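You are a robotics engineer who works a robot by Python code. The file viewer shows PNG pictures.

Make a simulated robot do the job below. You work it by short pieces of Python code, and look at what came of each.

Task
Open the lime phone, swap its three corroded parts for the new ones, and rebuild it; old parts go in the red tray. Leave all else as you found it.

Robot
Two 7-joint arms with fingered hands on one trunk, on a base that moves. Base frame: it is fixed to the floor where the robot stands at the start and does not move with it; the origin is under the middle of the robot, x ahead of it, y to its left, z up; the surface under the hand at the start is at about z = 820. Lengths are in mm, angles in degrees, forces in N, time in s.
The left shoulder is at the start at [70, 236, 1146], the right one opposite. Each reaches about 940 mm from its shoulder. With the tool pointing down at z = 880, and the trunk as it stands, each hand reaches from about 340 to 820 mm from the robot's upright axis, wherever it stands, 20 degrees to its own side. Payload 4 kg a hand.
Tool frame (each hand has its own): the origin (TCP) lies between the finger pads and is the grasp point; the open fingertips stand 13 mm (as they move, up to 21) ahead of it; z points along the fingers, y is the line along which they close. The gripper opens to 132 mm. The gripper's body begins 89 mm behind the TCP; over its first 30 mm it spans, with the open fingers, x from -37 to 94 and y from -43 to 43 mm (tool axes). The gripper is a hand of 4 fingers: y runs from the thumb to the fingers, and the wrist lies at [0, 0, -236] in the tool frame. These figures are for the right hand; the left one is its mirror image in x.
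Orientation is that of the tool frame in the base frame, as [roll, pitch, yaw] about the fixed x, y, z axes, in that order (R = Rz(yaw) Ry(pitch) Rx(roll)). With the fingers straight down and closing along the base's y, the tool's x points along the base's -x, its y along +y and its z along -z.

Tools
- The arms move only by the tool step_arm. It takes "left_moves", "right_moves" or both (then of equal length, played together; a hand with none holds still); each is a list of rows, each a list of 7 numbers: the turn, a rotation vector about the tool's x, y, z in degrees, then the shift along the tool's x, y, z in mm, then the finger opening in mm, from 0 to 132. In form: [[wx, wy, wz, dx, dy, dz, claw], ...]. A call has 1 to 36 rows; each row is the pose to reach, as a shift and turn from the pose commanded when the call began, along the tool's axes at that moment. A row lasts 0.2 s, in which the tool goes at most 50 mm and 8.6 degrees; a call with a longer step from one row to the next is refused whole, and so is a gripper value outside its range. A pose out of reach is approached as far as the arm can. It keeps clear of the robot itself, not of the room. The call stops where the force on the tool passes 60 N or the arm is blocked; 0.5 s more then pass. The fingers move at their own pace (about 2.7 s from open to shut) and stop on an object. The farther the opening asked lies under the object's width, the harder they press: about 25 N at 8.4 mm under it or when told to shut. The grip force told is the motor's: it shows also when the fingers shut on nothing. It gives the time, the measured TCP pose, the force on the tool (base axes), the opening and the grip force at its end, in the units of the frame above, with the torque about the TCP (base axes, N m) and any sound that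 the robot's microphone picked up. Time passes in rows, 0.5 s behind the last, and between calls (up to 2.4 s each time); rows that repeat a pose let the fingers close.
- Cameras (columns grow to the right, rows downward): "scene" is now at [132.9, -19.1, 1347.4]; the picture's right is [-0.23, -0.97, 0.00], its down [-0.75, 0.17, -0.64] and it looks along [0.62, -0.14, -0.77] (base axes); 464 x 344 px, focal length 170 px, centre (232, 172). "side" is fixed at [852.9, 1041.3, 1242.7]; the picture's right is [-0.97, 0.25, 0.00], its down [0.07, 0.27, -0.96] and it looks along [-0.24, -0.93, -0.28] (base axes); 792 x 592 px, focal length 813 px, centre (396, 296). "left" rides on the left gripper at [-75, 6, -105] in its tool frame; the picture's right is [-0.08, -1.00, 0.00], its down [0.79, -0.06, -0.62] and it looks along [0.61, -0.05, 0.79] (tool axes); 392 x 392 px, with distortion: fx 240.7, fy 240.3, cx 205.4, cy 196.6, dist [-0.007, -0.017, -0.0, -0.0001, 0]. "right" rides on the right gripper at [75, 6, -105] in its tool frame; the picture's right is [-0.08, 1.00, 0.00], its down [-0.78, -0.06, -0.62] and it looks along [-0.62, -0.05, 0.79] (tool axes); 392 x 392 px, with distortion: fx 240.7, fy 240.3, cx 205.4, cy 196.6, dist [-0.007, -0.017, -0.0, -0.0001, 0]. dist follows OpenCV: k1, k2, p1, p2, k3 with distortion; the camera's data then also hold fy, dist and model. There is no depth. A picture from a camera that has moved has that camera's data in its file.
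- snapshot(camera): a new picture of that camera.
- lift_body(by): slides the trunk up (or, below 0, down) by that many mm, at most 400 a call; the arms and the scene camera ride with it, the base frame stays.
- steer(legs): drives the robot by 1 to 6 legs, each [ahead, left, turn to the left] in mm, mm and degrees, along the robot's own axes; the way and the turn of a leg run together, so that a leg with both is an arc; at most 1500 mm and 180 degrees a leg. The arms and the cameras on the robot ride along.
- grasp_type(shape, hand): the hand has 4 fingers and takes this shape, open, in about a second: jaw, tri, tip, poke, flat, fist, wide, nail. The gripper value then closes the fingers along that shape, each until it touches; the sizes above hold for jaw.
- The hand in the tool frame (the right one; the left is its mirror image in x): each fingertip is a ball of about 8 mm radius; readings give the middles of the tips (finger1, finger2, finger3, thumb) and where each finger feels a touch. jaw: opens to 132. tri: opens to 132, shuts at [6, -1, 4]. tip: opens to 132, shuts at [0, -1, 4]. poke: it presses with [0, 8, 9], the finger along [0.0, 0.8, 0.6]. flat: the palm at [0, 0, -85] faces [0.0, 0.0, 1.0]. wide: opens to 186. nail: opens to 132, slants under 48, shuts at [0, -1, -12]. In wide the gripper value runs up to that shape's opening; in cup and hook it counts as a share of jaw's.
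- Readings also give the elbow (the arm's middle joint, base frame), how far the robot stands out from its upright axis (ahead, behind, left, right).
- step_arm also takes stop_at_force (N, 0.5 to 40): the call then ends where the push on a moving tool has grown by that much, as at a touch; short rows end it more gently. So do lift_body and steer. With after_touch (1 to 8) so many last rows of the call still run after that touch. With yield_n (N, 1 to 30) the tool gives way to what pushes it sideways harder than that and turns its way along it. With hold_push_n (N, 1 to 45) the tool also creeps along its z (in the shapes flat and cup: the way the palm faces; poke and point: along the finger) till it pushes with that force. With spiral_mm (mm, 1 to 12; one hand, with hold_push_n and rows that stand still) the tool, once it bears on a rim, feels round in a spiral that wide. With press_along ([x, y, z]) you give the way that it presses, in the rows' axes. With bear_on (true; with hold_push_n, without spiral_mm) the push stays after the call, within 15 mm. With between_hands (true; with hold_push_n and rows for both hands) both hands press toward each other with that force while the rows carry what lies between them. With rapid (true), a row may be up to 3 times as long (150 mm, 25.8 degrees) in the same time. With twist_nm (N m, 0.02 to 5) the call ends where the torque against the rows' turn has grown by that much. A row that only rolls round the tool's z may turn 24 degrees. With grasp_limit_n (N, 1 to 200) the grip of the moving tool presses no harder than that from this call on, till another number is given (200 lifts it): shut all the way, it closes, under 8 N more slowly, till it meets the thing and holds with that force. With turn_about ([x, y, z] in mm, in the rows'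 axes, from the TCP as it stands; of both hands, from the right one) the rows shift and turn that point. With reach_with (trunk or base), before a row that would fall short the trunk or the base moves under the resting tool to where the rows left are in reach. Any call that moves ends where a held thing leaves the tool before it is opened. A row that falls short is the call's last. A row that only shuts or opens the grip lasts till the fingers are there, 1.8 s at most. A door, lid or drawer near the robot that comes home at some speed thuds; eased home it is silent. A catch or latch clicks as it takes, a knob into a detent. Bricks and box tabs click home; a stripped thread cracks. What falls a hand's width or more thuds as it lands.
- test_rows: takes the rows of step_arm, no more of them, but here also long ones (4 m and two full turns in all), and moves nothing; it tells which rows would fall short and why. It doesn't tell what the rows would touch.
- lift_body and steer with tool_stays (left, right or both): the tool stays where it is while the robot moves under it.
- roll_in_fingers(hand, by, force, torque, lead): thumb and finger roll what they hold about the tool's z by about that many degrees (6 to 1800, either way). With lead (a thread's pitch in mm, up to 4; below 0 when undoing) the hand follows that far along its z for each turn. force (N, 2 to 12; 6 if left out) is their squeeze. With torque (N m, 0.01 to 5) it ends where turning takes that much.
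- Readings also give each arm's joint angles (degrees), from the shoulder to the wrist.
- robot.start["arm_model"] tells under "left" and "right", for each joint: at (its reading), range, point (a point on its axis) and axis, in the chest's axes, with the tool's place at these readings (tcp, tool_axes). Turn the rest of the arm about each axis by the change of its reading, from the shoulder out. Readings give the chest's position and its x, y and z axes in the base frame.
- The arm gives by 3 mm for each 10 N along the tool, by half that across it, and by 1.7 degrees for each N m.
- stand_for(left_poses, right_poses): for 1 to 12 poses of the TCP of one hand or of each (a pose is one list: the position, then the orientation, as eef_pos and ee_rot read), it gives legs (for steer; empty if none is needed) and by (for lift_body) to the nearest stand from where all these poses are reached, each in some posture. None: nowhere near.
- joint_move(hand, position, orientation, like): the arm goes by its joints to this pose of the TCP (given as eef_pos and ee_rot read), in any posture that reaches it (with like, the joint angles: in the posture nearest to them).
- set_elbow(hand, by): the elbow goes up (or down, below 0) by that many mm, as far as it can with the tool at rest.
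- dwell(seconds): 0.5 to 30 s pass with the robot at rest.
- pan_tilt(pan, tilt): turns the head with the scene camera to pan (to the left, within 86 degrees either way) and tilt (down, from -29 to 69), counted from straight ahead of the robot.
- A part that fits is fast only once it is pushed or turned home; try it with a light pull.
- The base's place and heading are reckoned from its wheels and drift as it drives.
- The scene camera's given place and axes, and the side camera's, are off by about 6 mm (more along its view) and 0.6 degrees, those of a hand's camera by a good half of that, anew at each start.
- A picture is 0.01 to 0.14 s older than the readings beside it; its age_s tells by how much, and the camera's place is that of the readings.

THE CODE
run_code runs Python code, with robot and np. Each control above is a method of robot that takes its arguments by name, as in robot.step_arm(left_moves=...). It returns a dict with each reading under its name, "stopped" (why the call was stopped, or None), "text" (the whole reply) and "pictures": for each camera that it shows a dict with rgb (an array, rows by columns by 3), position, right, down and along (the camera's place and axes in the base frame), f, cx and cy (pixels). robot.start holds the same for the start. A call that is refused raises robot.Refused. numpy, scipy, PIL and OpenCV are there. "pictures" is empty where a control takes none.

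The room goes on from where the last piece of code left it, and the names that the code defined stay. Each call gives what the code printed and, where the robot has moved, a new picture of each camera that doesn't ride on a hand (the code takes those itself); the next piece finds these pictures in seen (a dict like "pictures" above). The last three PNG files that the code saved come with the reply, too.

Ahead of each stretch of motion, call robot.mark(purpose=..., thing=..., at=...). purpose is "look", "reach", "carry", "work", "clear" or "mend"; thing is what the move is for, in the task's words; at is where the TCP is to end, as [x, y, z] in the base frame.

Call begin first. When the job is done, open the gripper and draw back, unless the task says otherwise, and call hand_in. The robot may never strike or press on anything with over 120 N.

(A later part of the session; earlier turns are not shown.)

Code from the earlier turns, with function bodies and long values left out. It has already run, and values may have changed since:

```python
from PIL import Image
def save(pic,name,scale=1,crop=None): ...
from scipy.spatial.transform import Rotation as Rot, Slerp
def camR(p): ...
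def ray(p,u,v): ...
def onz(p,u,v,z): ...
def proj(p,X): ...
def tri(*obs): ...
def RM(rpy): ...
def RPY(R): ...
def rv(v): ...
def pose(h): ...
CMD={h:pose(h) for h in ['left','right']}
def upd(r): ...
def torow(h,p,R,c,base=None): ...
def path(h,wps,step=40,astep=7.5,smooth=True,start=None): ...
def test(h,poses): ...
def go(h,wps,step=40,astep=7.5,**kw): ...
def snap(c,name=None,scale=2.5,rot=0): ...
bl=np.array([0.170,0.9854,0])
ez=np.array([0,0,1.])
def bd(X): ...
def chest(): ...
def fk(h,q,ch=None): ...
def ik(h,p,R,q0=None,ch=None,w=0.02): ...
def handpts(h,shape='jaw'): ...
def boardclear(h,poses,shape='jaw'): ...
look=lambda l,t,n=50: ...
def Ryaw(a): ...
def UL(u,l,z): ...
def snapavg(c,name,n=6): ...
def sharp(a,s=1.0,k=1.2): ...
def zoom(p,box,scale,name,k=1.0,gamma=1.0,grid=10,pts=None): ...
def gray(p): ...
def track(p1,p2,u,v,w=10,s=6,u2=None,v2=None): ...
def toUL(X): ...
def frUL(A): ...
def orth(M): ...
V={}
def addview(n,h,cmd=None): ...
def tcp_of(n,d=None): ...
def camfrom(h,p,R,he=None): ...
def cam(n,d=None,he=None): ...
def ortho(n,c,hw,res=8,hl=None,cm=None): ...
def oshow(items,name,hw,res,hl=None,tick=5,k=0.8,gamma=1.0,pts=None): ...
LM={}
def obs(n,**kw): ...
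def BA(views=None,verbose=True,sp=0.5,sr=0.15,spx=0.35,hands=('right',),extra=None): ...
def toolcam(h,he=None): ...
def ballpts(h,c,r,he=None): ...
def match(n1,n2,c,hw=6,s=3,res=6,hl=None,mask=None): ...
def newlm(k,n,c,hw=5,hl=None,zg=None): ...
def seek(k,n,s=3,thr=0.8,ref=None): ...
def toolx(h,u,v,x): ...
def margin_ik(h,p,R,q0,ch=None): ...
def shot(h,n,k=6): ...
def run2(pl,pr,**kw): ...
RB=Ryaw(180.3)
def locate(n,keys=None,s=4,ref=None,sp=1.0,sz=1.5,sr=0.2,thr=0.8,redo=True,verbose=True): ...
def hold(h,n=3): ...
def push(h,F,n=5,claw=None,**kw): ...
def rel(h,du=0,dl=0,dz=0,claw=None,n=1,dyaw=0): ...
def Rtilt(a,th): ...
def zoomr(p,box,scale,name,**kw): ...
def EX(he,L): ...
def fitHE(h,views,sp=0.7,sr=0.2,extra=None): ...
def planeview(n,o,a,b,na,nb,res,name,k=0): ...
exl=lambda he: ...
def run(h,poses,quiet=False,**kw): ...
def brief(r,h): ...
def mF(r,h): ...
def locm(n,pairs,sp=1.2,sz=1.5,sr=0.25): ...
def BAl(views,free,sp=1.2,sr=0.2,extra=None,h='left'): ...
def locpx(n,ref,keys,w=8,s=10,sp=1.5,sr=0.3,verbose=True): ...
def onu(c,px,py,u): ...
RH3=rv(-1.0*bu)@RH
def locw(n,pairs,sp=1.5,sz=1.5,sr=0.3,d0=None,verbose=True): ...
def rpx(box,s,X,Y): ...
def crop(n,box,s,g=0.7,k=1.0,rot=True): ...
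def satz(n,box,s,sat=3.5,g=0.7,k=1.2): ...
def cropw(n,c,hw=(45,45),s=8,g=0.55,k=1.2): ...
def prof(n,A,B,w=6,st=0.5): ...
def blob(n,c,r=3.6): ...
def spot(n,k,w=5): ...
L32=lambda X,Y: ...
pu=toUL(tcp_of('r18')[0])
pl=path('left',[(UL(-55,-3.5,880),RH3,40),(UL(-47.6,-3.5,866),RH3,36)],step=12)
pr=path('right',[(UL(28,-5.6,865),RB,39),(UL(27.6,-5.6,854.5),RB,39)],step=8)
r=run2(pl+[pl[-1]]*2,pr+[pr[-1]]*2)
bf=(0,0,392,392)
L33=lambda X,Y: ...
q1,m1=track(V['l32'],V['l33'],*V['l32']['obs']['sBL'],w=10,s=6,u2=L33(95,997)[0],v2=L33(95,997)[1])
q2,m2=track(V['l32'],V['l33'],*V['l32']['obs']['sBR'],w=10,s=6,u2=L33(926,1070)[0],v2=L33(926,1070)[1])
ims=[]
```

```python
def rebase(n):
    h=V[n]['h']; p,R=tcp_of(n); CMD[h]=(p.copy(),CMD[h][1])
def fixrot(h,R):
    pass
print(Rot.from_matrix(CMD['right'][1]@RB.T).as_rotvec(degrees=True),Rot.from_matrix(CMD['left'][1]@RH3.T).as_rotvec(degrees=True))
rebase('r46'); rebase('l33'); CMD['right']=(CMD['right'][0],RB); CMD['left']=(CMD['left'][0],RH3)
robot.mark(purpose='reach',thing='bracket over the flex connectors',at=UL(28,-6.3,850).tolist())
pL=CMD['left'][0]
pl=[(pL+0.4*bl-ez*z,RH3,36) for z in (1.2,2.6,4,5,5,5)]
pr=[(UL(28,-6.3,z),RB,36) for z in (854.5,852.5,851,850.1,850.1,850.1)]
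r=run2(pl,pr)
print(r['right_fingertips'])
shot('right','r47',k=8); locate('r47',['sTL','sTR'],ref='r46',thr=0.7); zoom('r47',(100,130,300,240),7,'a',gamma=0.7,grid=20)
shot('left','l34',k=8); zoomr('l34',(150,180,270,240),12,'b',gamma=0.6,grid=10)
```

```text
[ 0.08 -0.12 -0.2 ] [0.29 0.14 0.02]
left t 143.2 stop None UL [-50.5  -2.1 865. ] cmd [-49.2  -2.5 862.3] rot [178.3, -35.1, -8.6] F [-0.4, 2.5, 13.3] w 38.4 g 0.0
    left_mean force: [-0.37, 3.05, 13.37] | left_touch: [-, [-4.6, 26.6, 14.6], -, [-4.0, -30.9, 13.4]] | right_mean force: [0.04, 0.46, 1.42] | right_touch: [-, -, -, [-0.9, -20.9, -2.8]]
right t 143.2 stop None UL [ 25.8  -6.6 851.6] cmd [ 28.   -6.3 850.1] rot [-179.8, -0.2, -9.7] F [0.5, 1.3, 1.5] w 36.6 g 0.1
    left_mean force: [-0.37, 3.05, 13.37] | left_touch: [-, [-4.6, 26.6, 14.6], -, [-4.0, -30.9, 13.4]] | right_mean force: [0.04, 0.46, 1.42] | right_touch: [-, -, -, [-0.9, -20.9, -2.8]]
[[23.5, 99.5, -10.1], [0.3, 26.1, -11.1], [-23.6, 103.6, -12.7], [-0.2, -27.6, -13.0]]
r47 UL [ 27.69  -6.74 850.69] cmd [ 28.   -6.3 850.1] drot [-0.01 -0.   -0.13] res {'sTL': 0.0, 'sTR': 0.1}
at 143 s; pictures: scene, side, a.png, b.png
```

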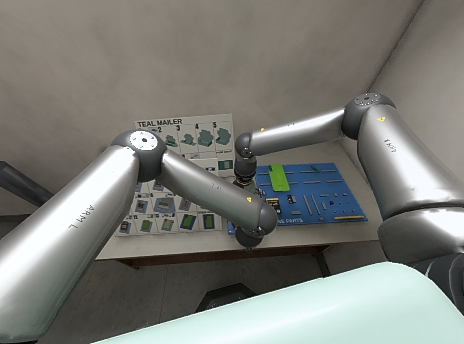

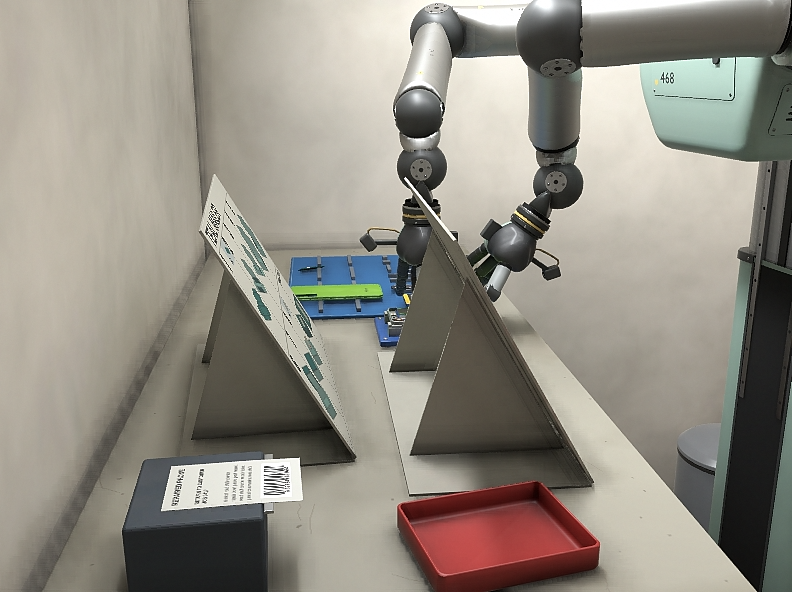

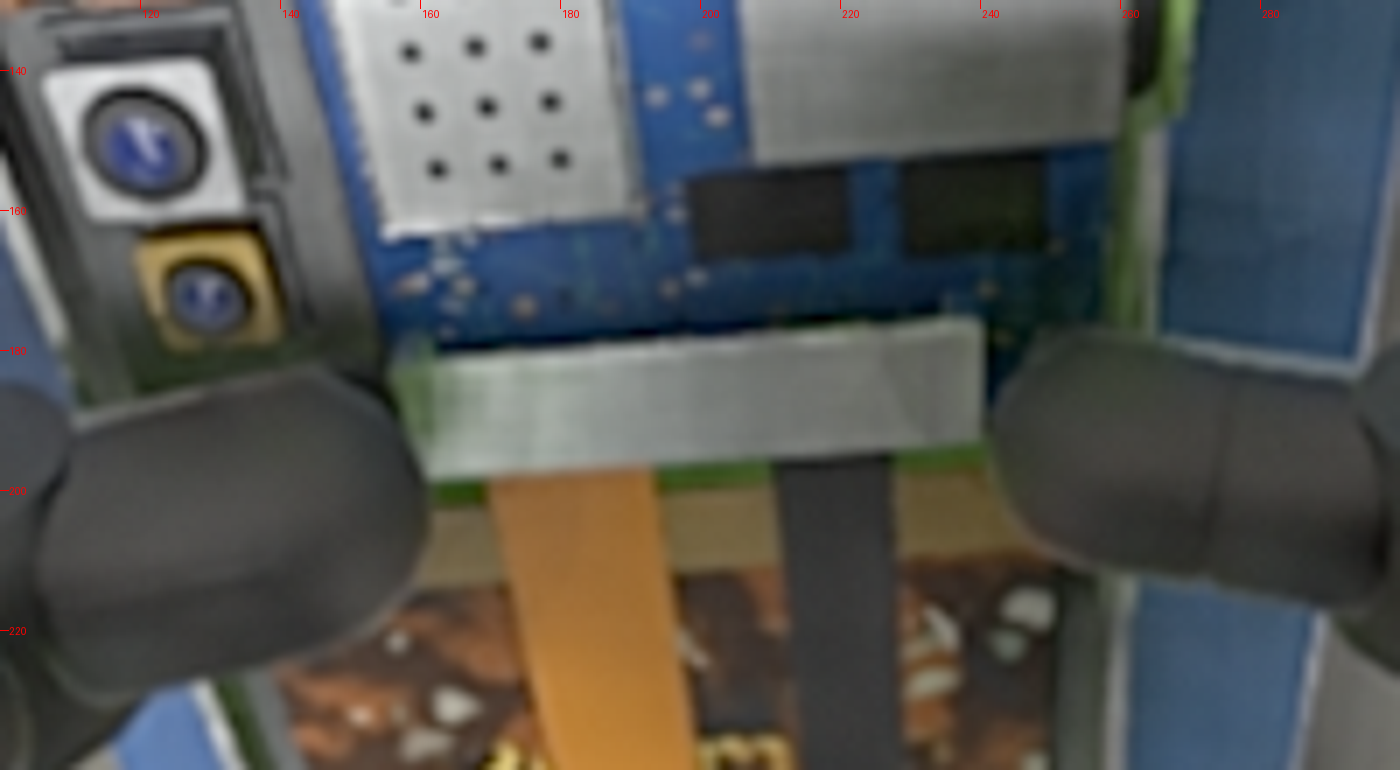

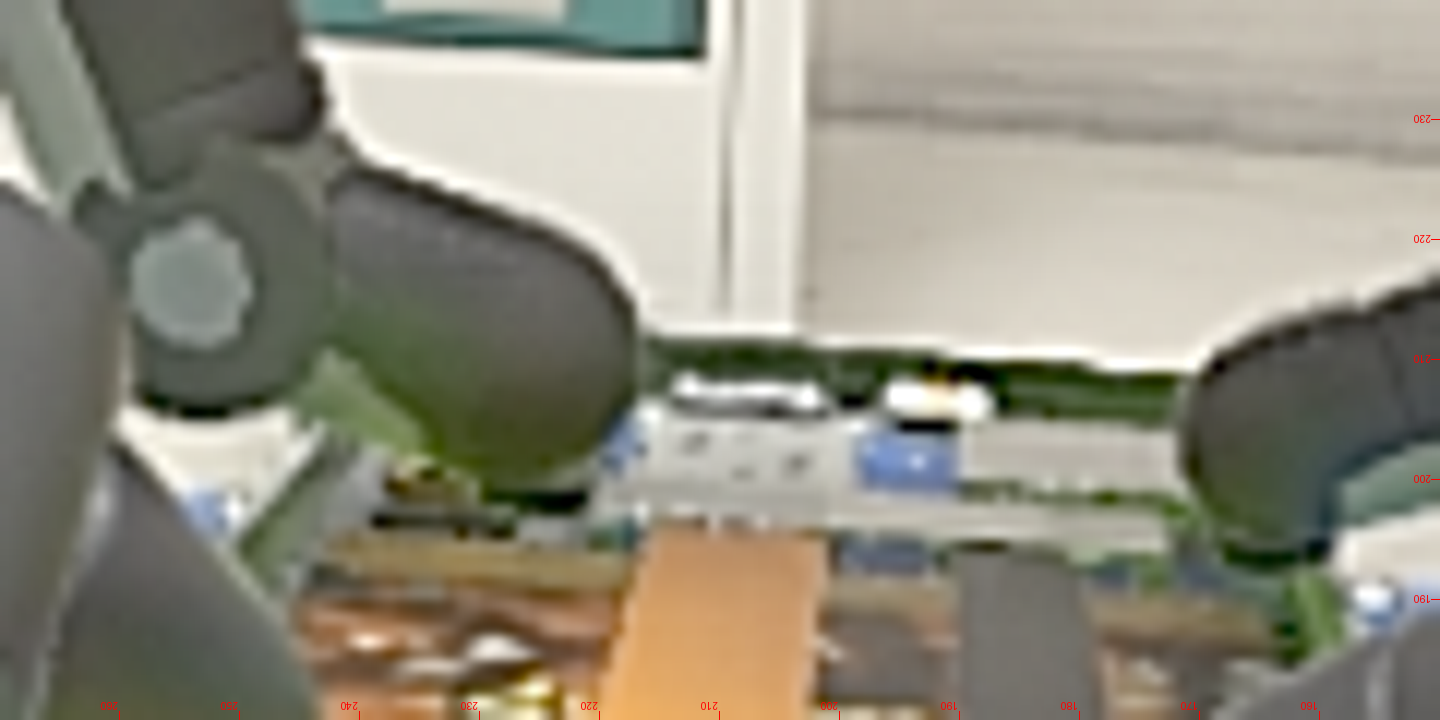

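```python
robot.mark(purpose='work',thing='bracket (pinch and pull it off)',at=UL(28.2,-5.7,853).tolist())
g=UL(28.2,-5.7,849.5)
r=run('right',[(g,RB,36),(g,RB,22),(g,RB,22),(g,RB,22)],grasp_limit_n=10)
print(r['right_fingertips'])
shot('right','r48',k=8); locate('r48',['sTL','sTR'],ref='r46',thr=0.7)
r=run('right',[(g+ez*z,RB,22) for z in (0.8,1.6,2.4,3.2,3.2,3.2)])
print(r['right_fingertips'],r['left_contact_force'])
shot('right','r49',k=4); locate('r49',['sTL','sTR'],ref='r46',thr=0.7); zoom('r49',(100,130,300,240),7,'a',gamma=0.7,grid=20)
shot('left','l35',k=4); zoomr('l35',(150,180,270,240),12,'b',gamma=0.6,grid=10)
```

```text
right t 144.9 stop None UL [ 25.7  -9.5 850.9] cmd [ 28.2  -5.7 849.5] rot [180.0, -0.1, -9.7] F [-0.9, -5.3, 0.4] w 22.5 g 0.1
    left_mean force: [-1.13, 4.29, 14.25] | left_touch: [-, [-5.0, 24.2, 14.3], -, [-3.9, -32.2, 14.0]] | right_mean force: [-0.4, -1.79, 0.76] | right_touch: [-, [-3.1, 12.7, -4.9], -, -] | heard: pop
[[23.0, 89.8, -2.0], [-0.2, 17.5, -12.5], [-22.4, 93.3, -4.8], [-0.9, -18.5, -14.9]]
r48 UL [ 27.27  -8.7  849.53] cmd [ 28.2  -5.7 849.5] drot [-0.04  0.02 -0.2 ] res {'sTL': 0.0, 'sTR': 0.1}
STOPPED; command reset to reading
right t 145.5 stop stopped in row 1 (right hand): the held thing left the tool; the commanded pose is now the measured one UL [ 27.1  -6.7 851.1] cmd [ 27.1  -6.7 851.1] rot [-179.9, -0.2, -9.6] F [0.0, 0.0, 1.4] w 22.3 g 0.0
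    left_touch: [-, [-5.3, 27.9, 16.1], -, [-5.4, -28.7, 14.1]] | right_touch: [-, [0.2, 13.7, -5.3], -, [-0.5, -20.0, -4.1]] | stopped in row 1 (right hand): the held thing left the tool; the commanded pose is now the measured one
[[23.4, 102.5, -12.2], [0.5, 19.5, -9.7], [-23.0, 103.4, -11.6], [-0.3, -20.2, -13.3]] [-1.8, 6.1, 3.4]
r49 UL [ 27.86  -6.76 849.94] cmd [ 27.13  -6.68 851.1 ] drot [-0.01  0.01 -0.03] res {'sTL': 0.0, 'sTR': 0.0}
at 146 s; pictures: scene, side, a.png, b.png
```

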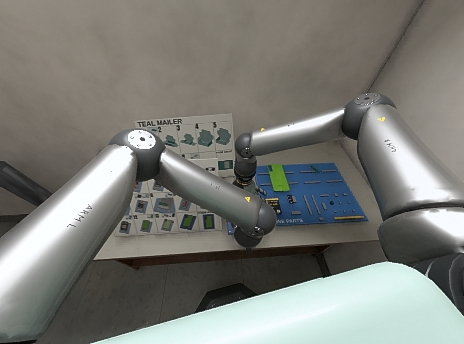

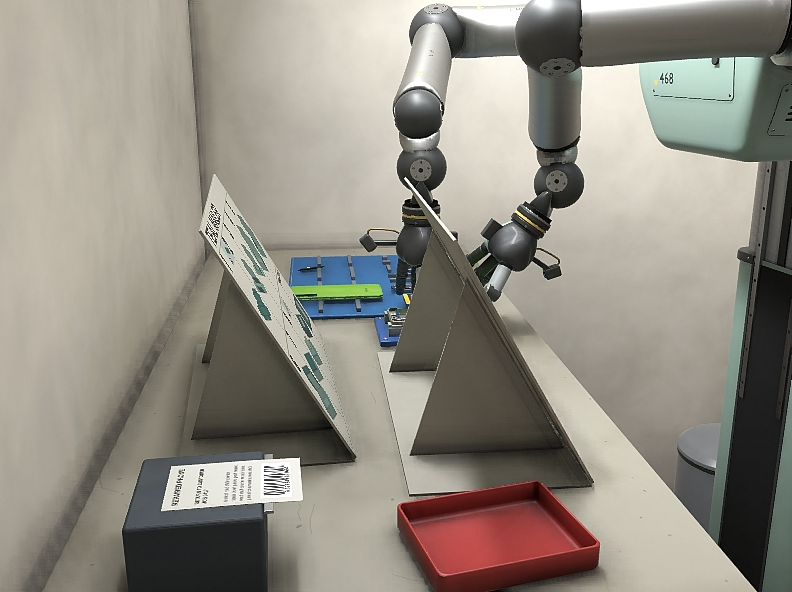

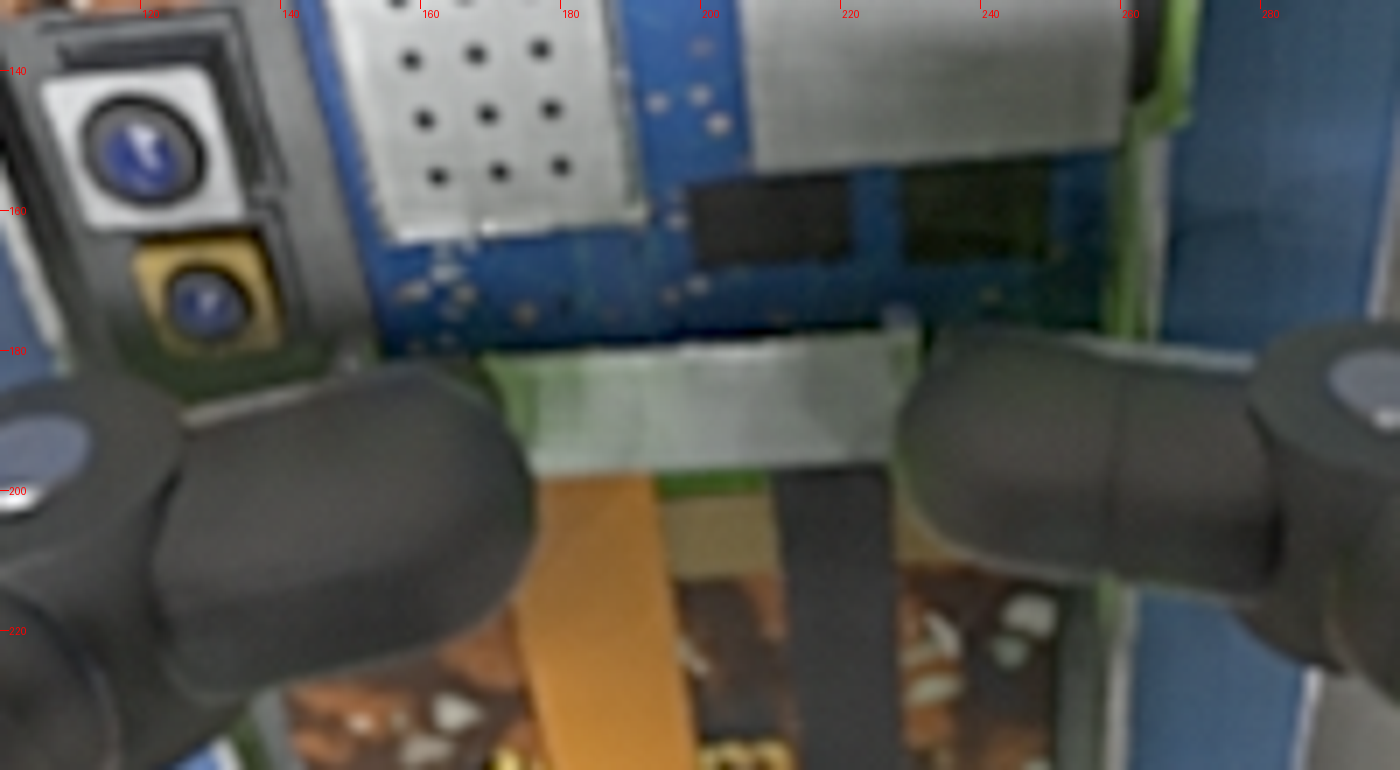

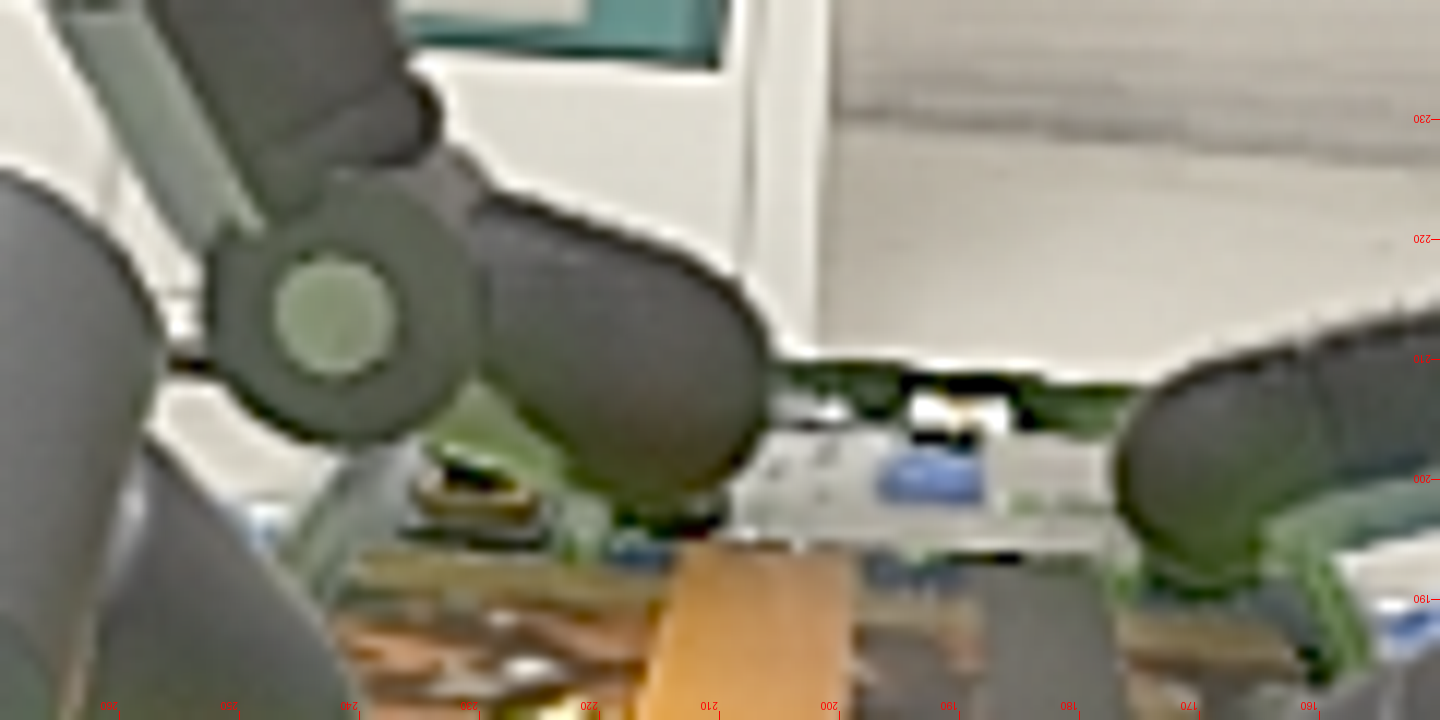

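```python
rebase('r49'); CMD['right']=(CMD['right'][0],RB)
print(toUL(CMD['left'][0]),toUL(pose('left')[0]))
robot.mark(purpose='mend',thing='bracket (grip anew)',at=UL(27.8,-1.0,852.5).tolist())
ps=[(UL(27.8,-7,852),RB,22),(UL(27.8,-6,852.5),RB,30),(UL(27.8,-2.5,852.5),RB,39),(UL(27.8,-1.0,852.5),RB,39)]
r=run('right',ps)
print(r['right_fingertips'])
shot('right','r50',k=8); locate('r50',['sTL','sTR'],ref='r46',thr=0.7); 
oshow([('r50',(28,-1,854.8))],'a',16,16,hl=42,tick=5,gamma=0.6)
shot('left','l36',k=8); zoomr('l36',(150,180,270,240),12,'b',gamma=0.6,grid=10)
```

```text
[-49.21  -2.51 862.32] [-51.21   1.01 867.3 ]
right t 146.8 stop None UL [ 27.   -2.4 853.6] cmd [ 27.8  -1.  852.5] rot [-179.9, -0.1, -9.7] F [0.6, -0.4, 0.2] w 37.5 g 0.1
    left_touch: [-, [-5.0, 26.3, 13.8], -, [-4.7, -30.5, 13.5]]
[[23.4, 102.5, -12.2], [-0.4, 27.7, -11.2], [-23.0, 103.4, -11.6], [0.5, -29.3, -12.1]]
r50 UL [ 27.66  -1.77 852.55] cmd [ 27.8  -1.  852.5] drot [-0.03  0.01 -0.18] res {'sTL': 0.1, 'sTR': 0.1}
at 147 s; pictures: scene, side, a.png, b.png
```

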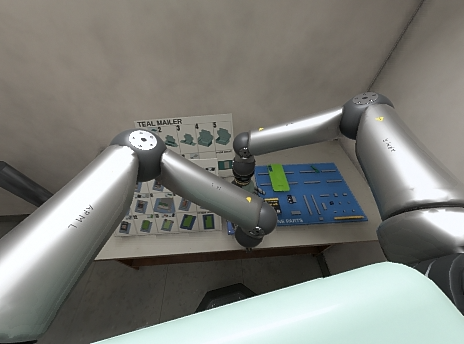

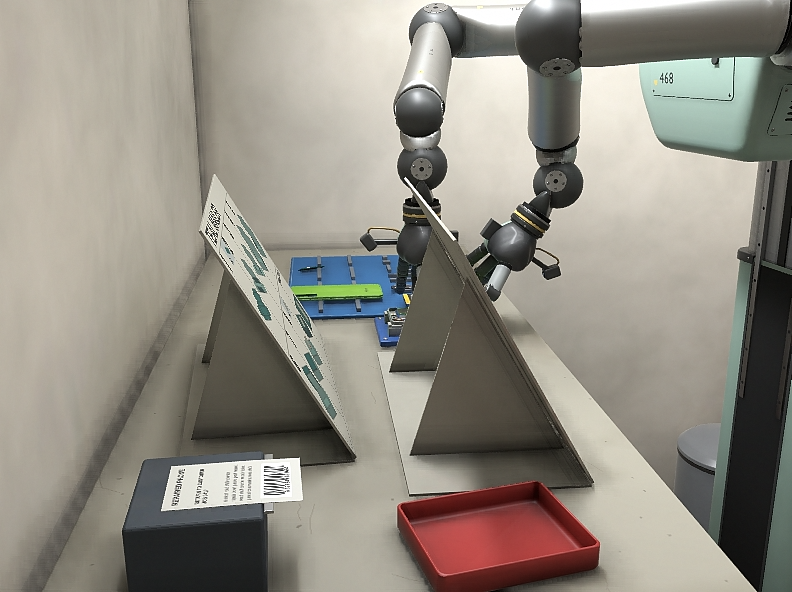

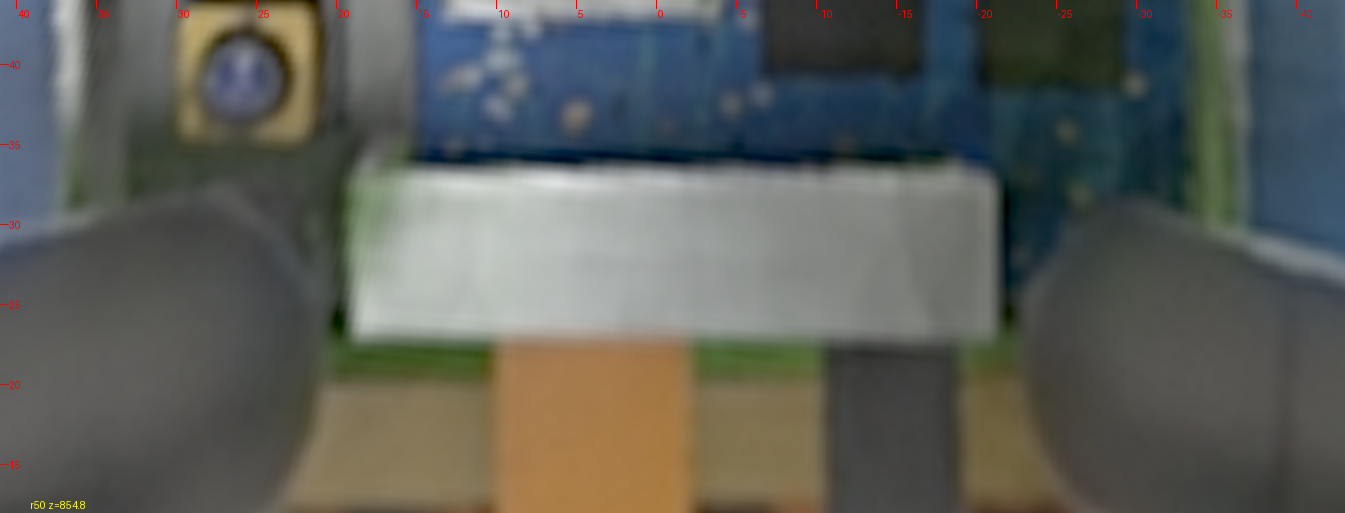

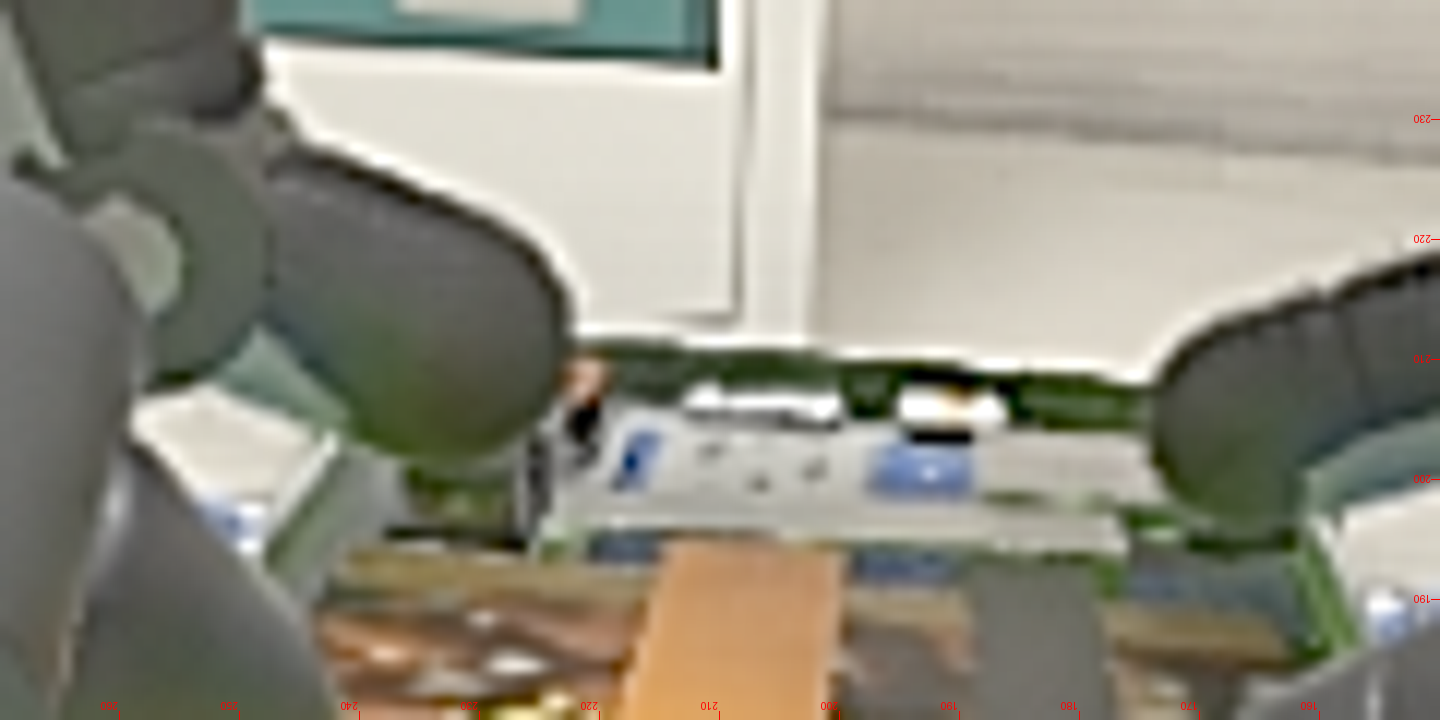

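```python
g=UL(28.0,-0.6,848.8)
robot.mark(purpose='reach',thing='bracket',at=g.tolist())
r=run('right',[(UL(28,-0.6,850.5),RB,39),(g,RB,39),(g,RB,39)])
r=run('right',[(g,RB,24)]*3,grasp_limit_n=3)
print(r['right_fingertips'])
shot('right','r51',k=6); locate('r51',['sTL','sTR'],ref='r46',thr=0.7); zoom('r51',(100,130,300,240),7,'a',gamma=0.7,grid=20)
shot('left','l37',k=6); zoomr('l37',(150,180,270,240),12,'b',gamma=0.6,grid=10)
```

```text
right t 147.7 stop None UL [ 27.1  -2.1 849.9] cmd [ 28.   -0.6 848.8] rot [-179.9, -0.2, -9.7] F [0.5, -0.4, 0.1] w 38.7 g 0.2
    left_touch: [-, -, -, [-5.4, -29.9, 14.1]] | right_touch: [-, -, -, [-0.2, -37.4, -5.7]]
right t 148.8 stop None UL [ 27.1  -2.6 849.8] cmd [ 28.   -0.6 848.8] rot [180.0, -0.2, -9.7] F [0.9, -0.6, 0.8] w 33.6 g 3.2
    left_mean force: [-0.11, 2.88, 0.84] | left_touch: [-, -, -, [-4.7, -30.2, 13.7]] | right_mean force: [-0.2, -0.36, 0.87] | right_touch: [-, [-1.5, 19.4, -5.1], -, [2.2, -20.9, -3.8]]
[[22.6, 97.0, -6.0], [-0.6, 24.5, -11.0], [-23.2, 96.2, -5.9], [-0.3, -26.6, -12.7]]
r51 UL [ 28.6   -1.73 849.35] cmd [ 28.   -0.6 848.8] drot [-0.03 -0.01 -0.16] res {'sTL': 0.1, 'sTR': 0.0}
at 149 s; pictures: scene, side, a.png, b.png
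```

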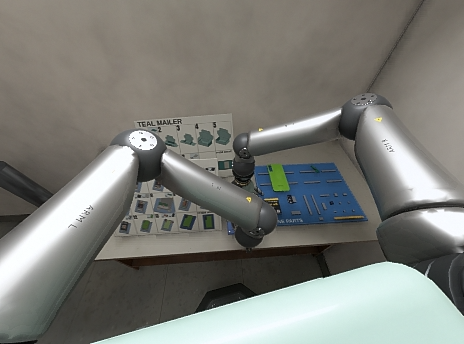

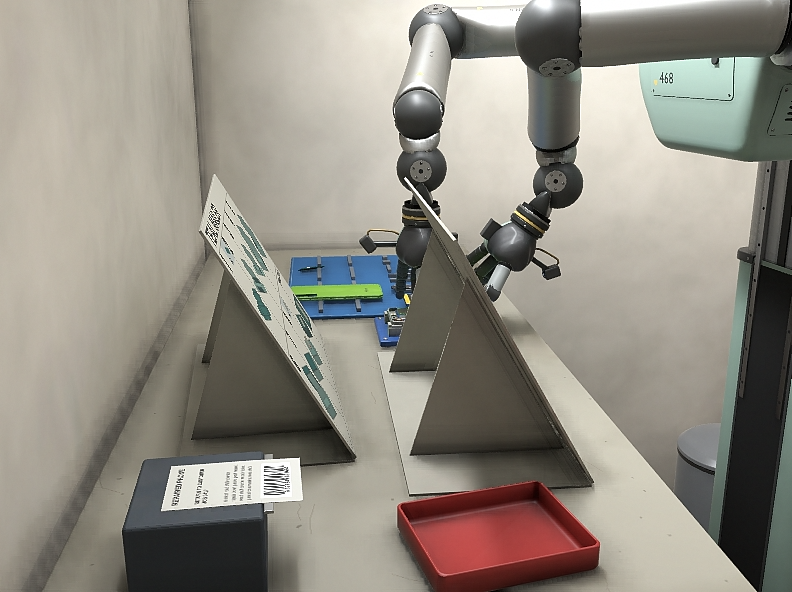

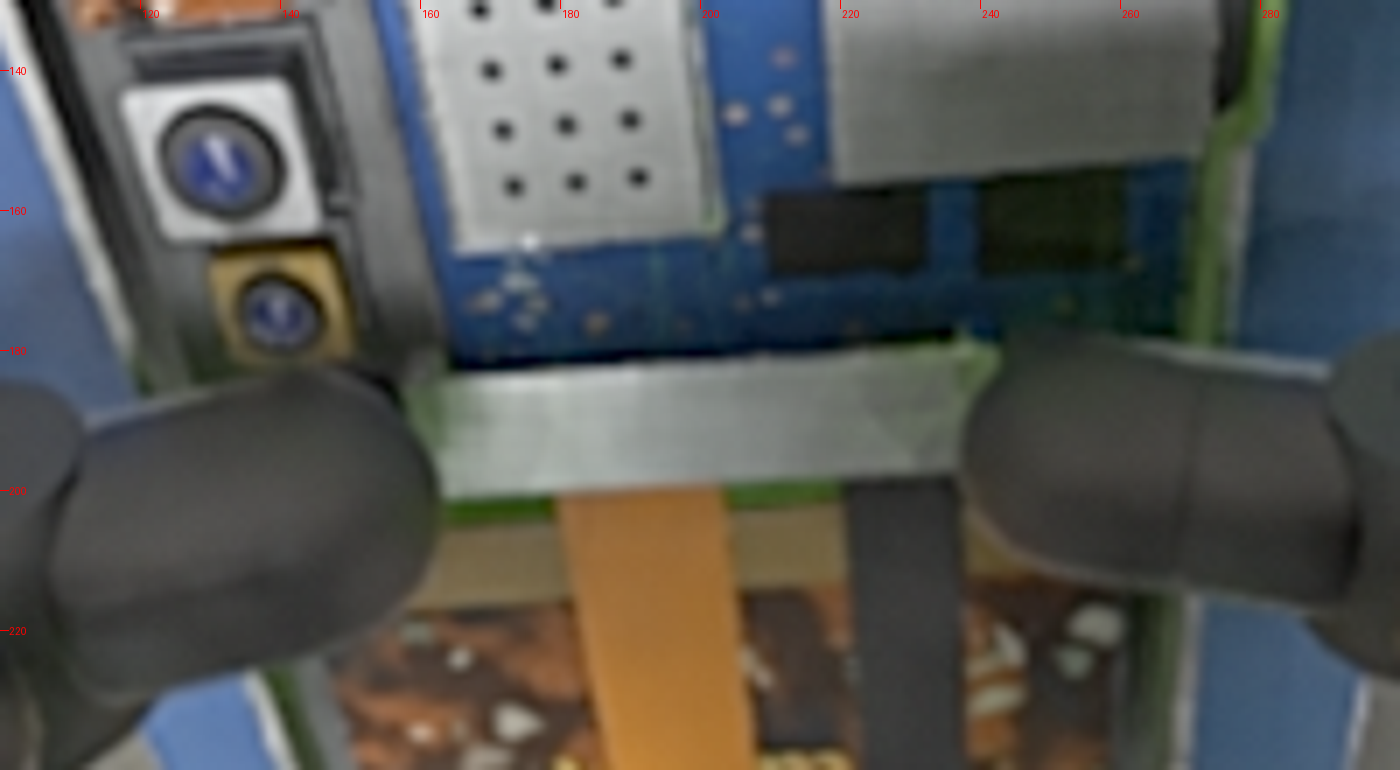

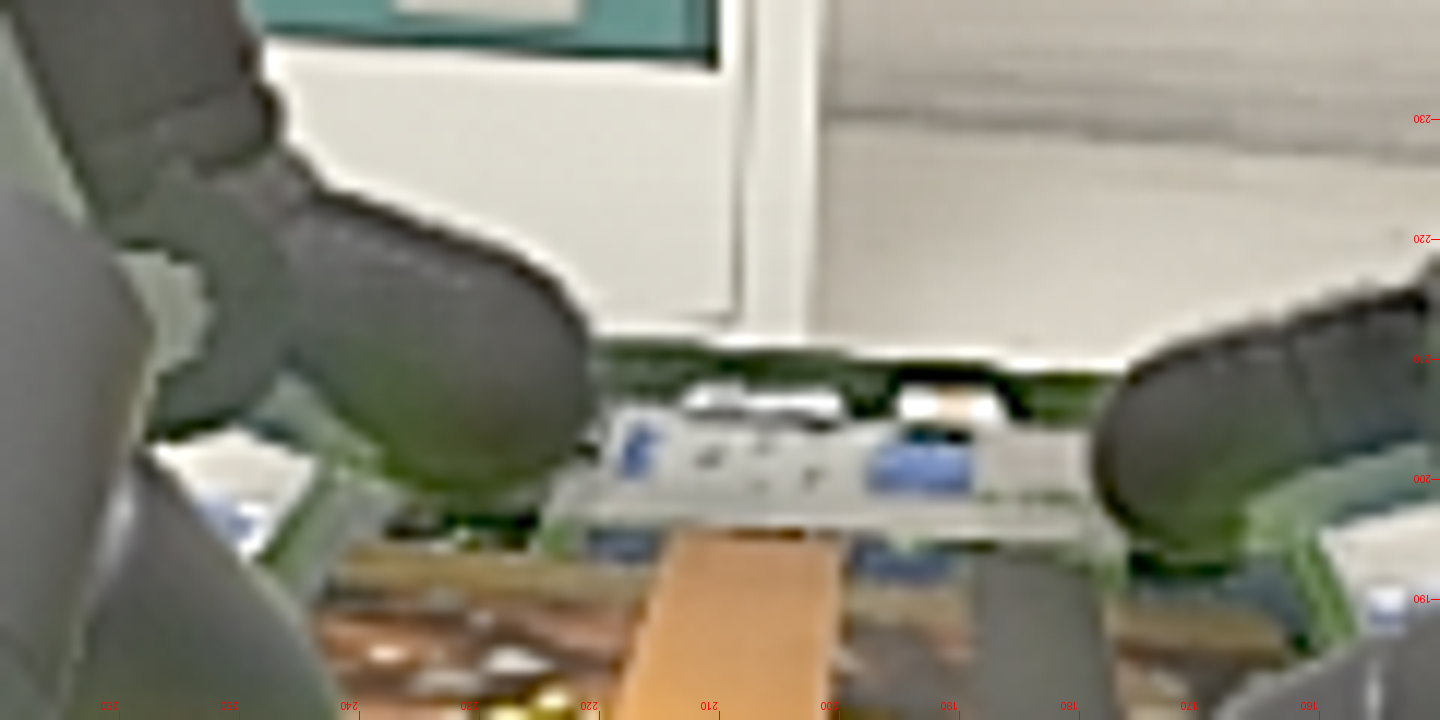

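```python
BRK=dict(tcp=toUL(tcp_of('r51')[0]),centre=np.array([28.0,-1.1]))
robot.mark(purpose='carry',thing='bracket',at=UL(46.5,-390,843).tolist())
g=CMD['right'][0]
r=run('right',[(g+ez*z,RB,24) for z in (2,6,12,20)])
if not r['stopped'] and r['right_width']>31:
    r=go('right',[(UL(32,-60,885),RB,24),(UL(45,-340,875),RB,24),(UL(46.5,-390,855),RB,24),(UL(46.5,-390,844),RB,24)],step=36)
shot('right','r52',k=8); zoom('r52',(0,0,392,392),3,'a',gamma=0.7,grid=20)
oshow([('r52',(46,-390,835))],'b',22,14,hl=45,tick=5,gamma=0.7)
shot('left','l38',k=8); zoomr('l38',(110,90,320,215),7,'c',gamma=0.6,grid=10)
```

```text
right t 149.9 stop None UL [ 28.3  -2.2 869.5] cmd [ 28.   -0.6 868.8] rot [-179.9, -0.3, -9.7] F [0.5, 0.0, 0.3] w 33.7 g 2.6
    left_touch: [-, -, -, [-3.7, -30.6, 12.9]] | right_touch: [-, [-1.9, 19.6, -4.0], -, [2.9, -20.7, -4.4]]
right t 152.9 stop None UL [  45.5 -390.4  844.3] cmd [  46.5 -390.   844. ] rot [-179.9, -0.1, -9.6] F [0.2, 0.3, -0.5] w 33.7 g 3.2
    left_touch: [-, [-5.7, 25.0, 15.3], -, [-3.0, -30.9, 14.4]] | right_touch: [-, [-2.1, 20.6, -3.5], -, [1.9, -19.8, -3.4]]
at 153 s; pictures: scene, side, a.png, b.png, c.png
```

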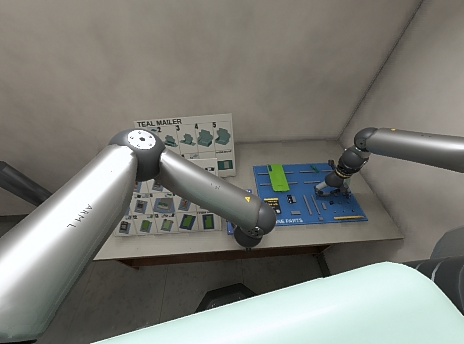

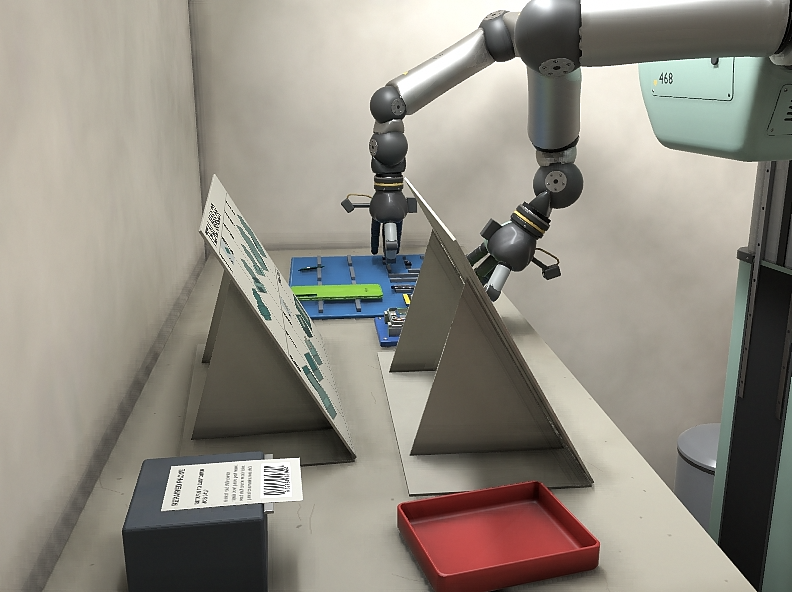

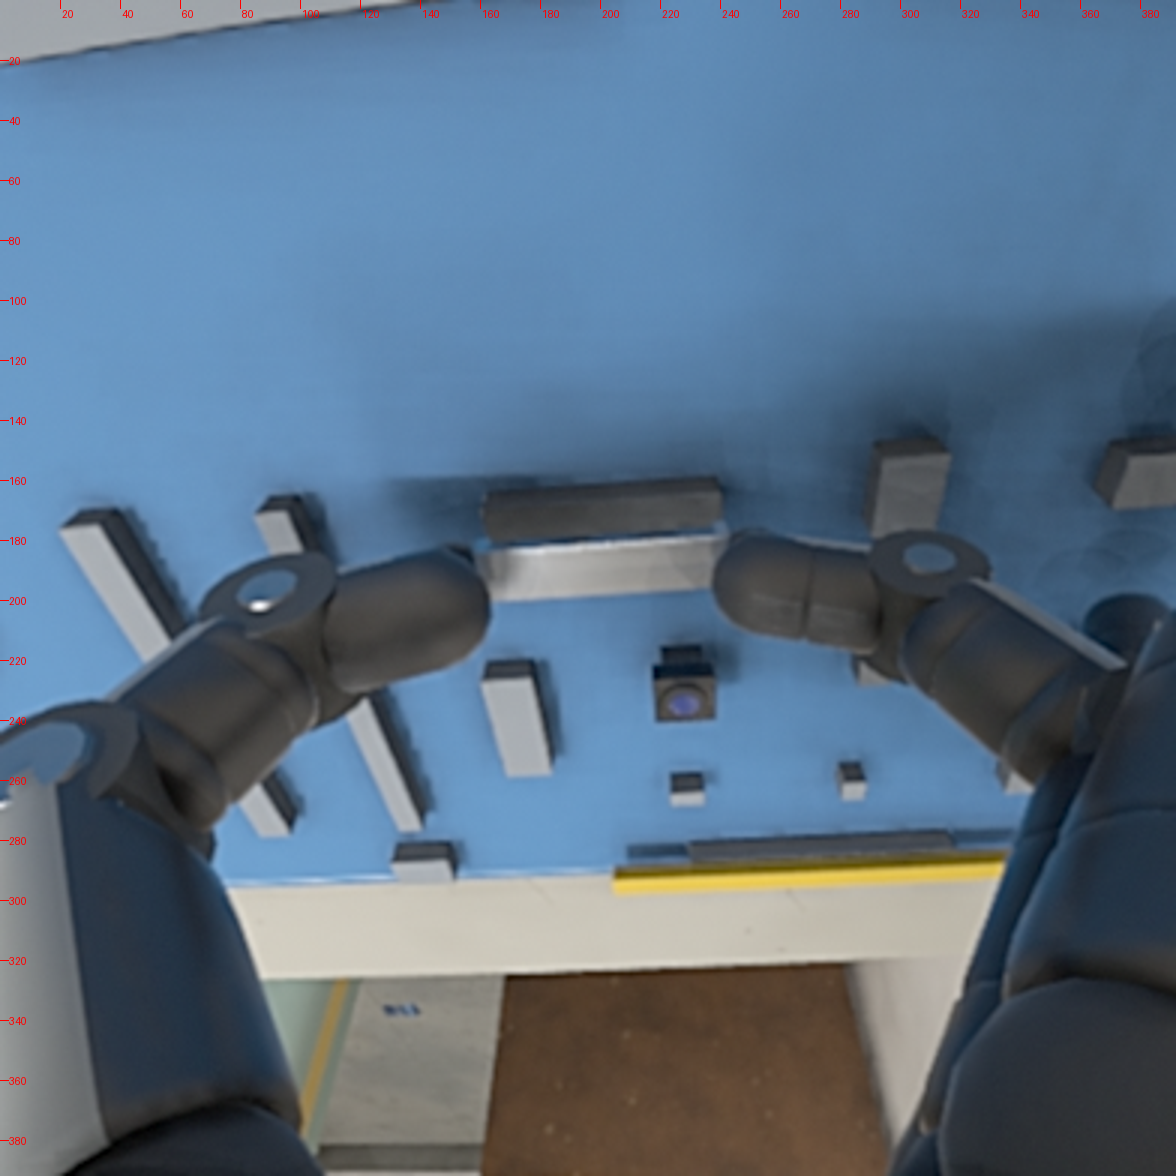

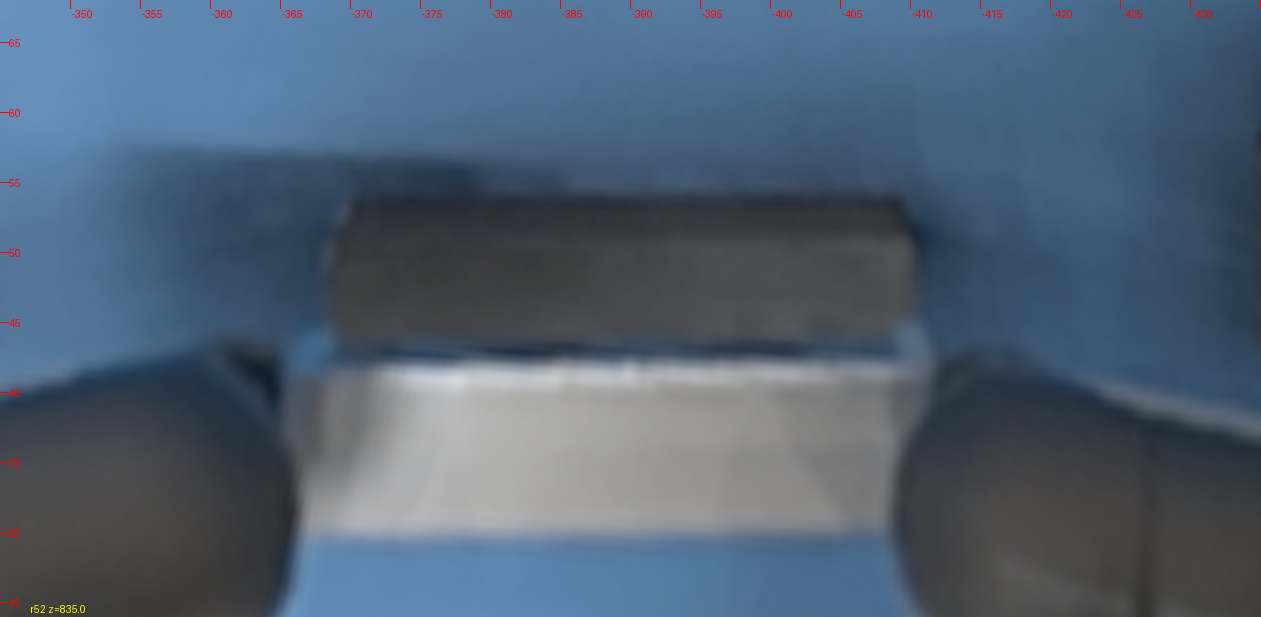

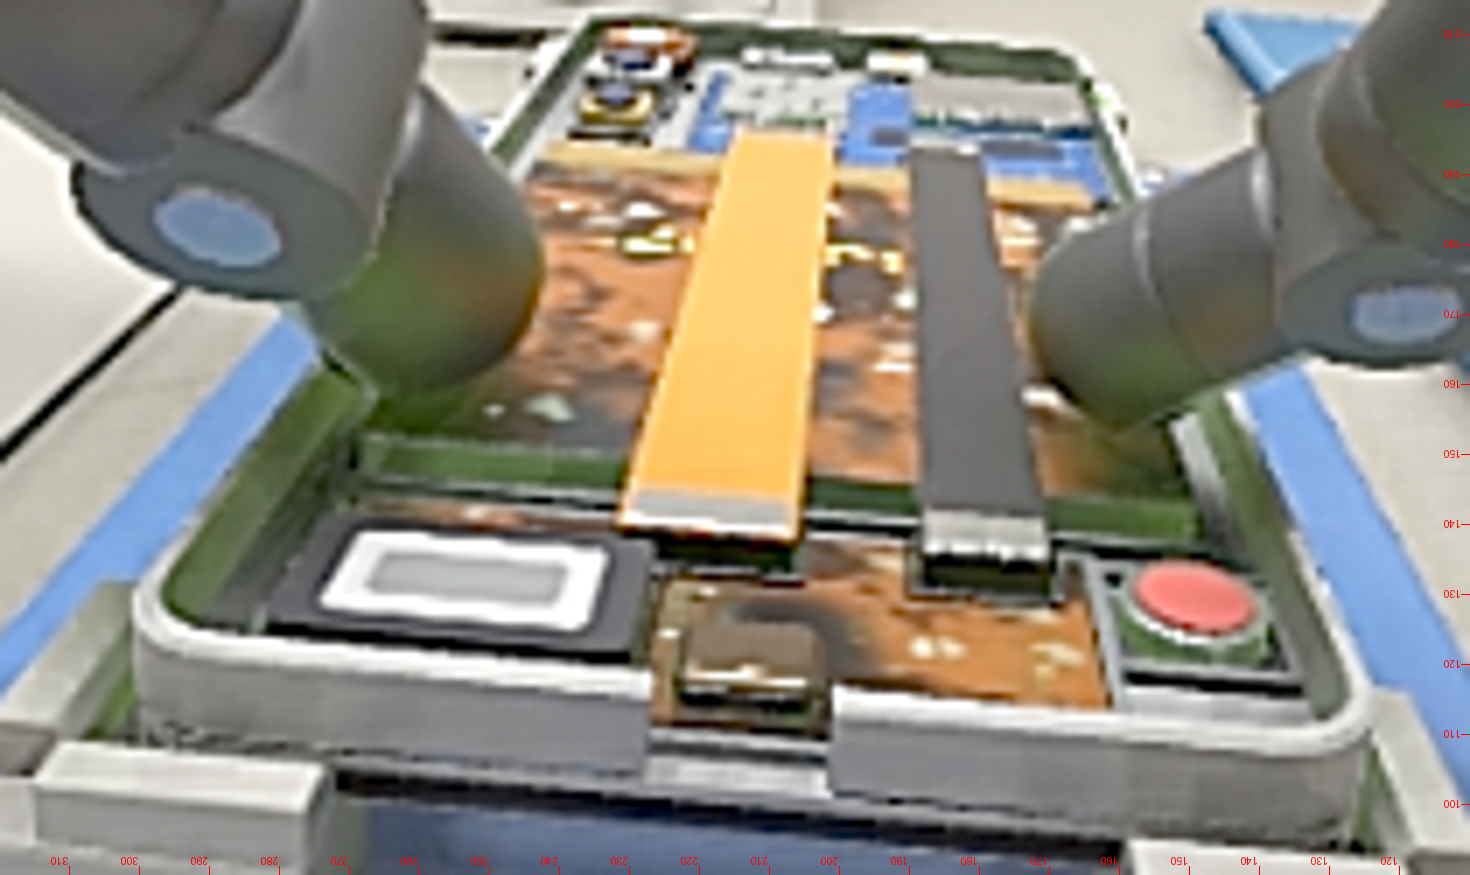

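```python
g=UL(48,-390,834.6); robot.mark(purpose='carry',thing='bracket',at=g.tolist())
r=run('right',[(UL(47.5,-390,840),RB,24),(UL(48,-390,836.5),RB,24),(g,RB,24),(g,RB,24),(g,RB,24)])
shot('right','r53',k=6); BRK['set']=toUL(g)
zoom('r53',(120,140,330,240),6,'a',gamma=0.6,grid=20)
if mF(r,'right')[2]>0.5 or True: print(mF(r,'right'))
```

```text
right t 154.0 stop None UL [  46.7 -392.   834.6] cmd [  48.  -390.   834.6] rot [180.0, -0.2, -9.7] F [0.0, -1.2, -0.2] w 33.7 g 3.4
    left_mean force: [0.23, 2.49, 1.23] | left_touch: [-, [-4.7, 26.6, 14.7], -, [-2.9, -31.1, 13.5]] | right_mean force: [-0.16, -0.26, 0.44] | right_touch: [-, [-2.4, 19.8, -4.2], -, [2.2, -20.2, -3.3]]
[-0.16 -0.26  0.44]
at 154 s; pictures: scene, side, a.png
```

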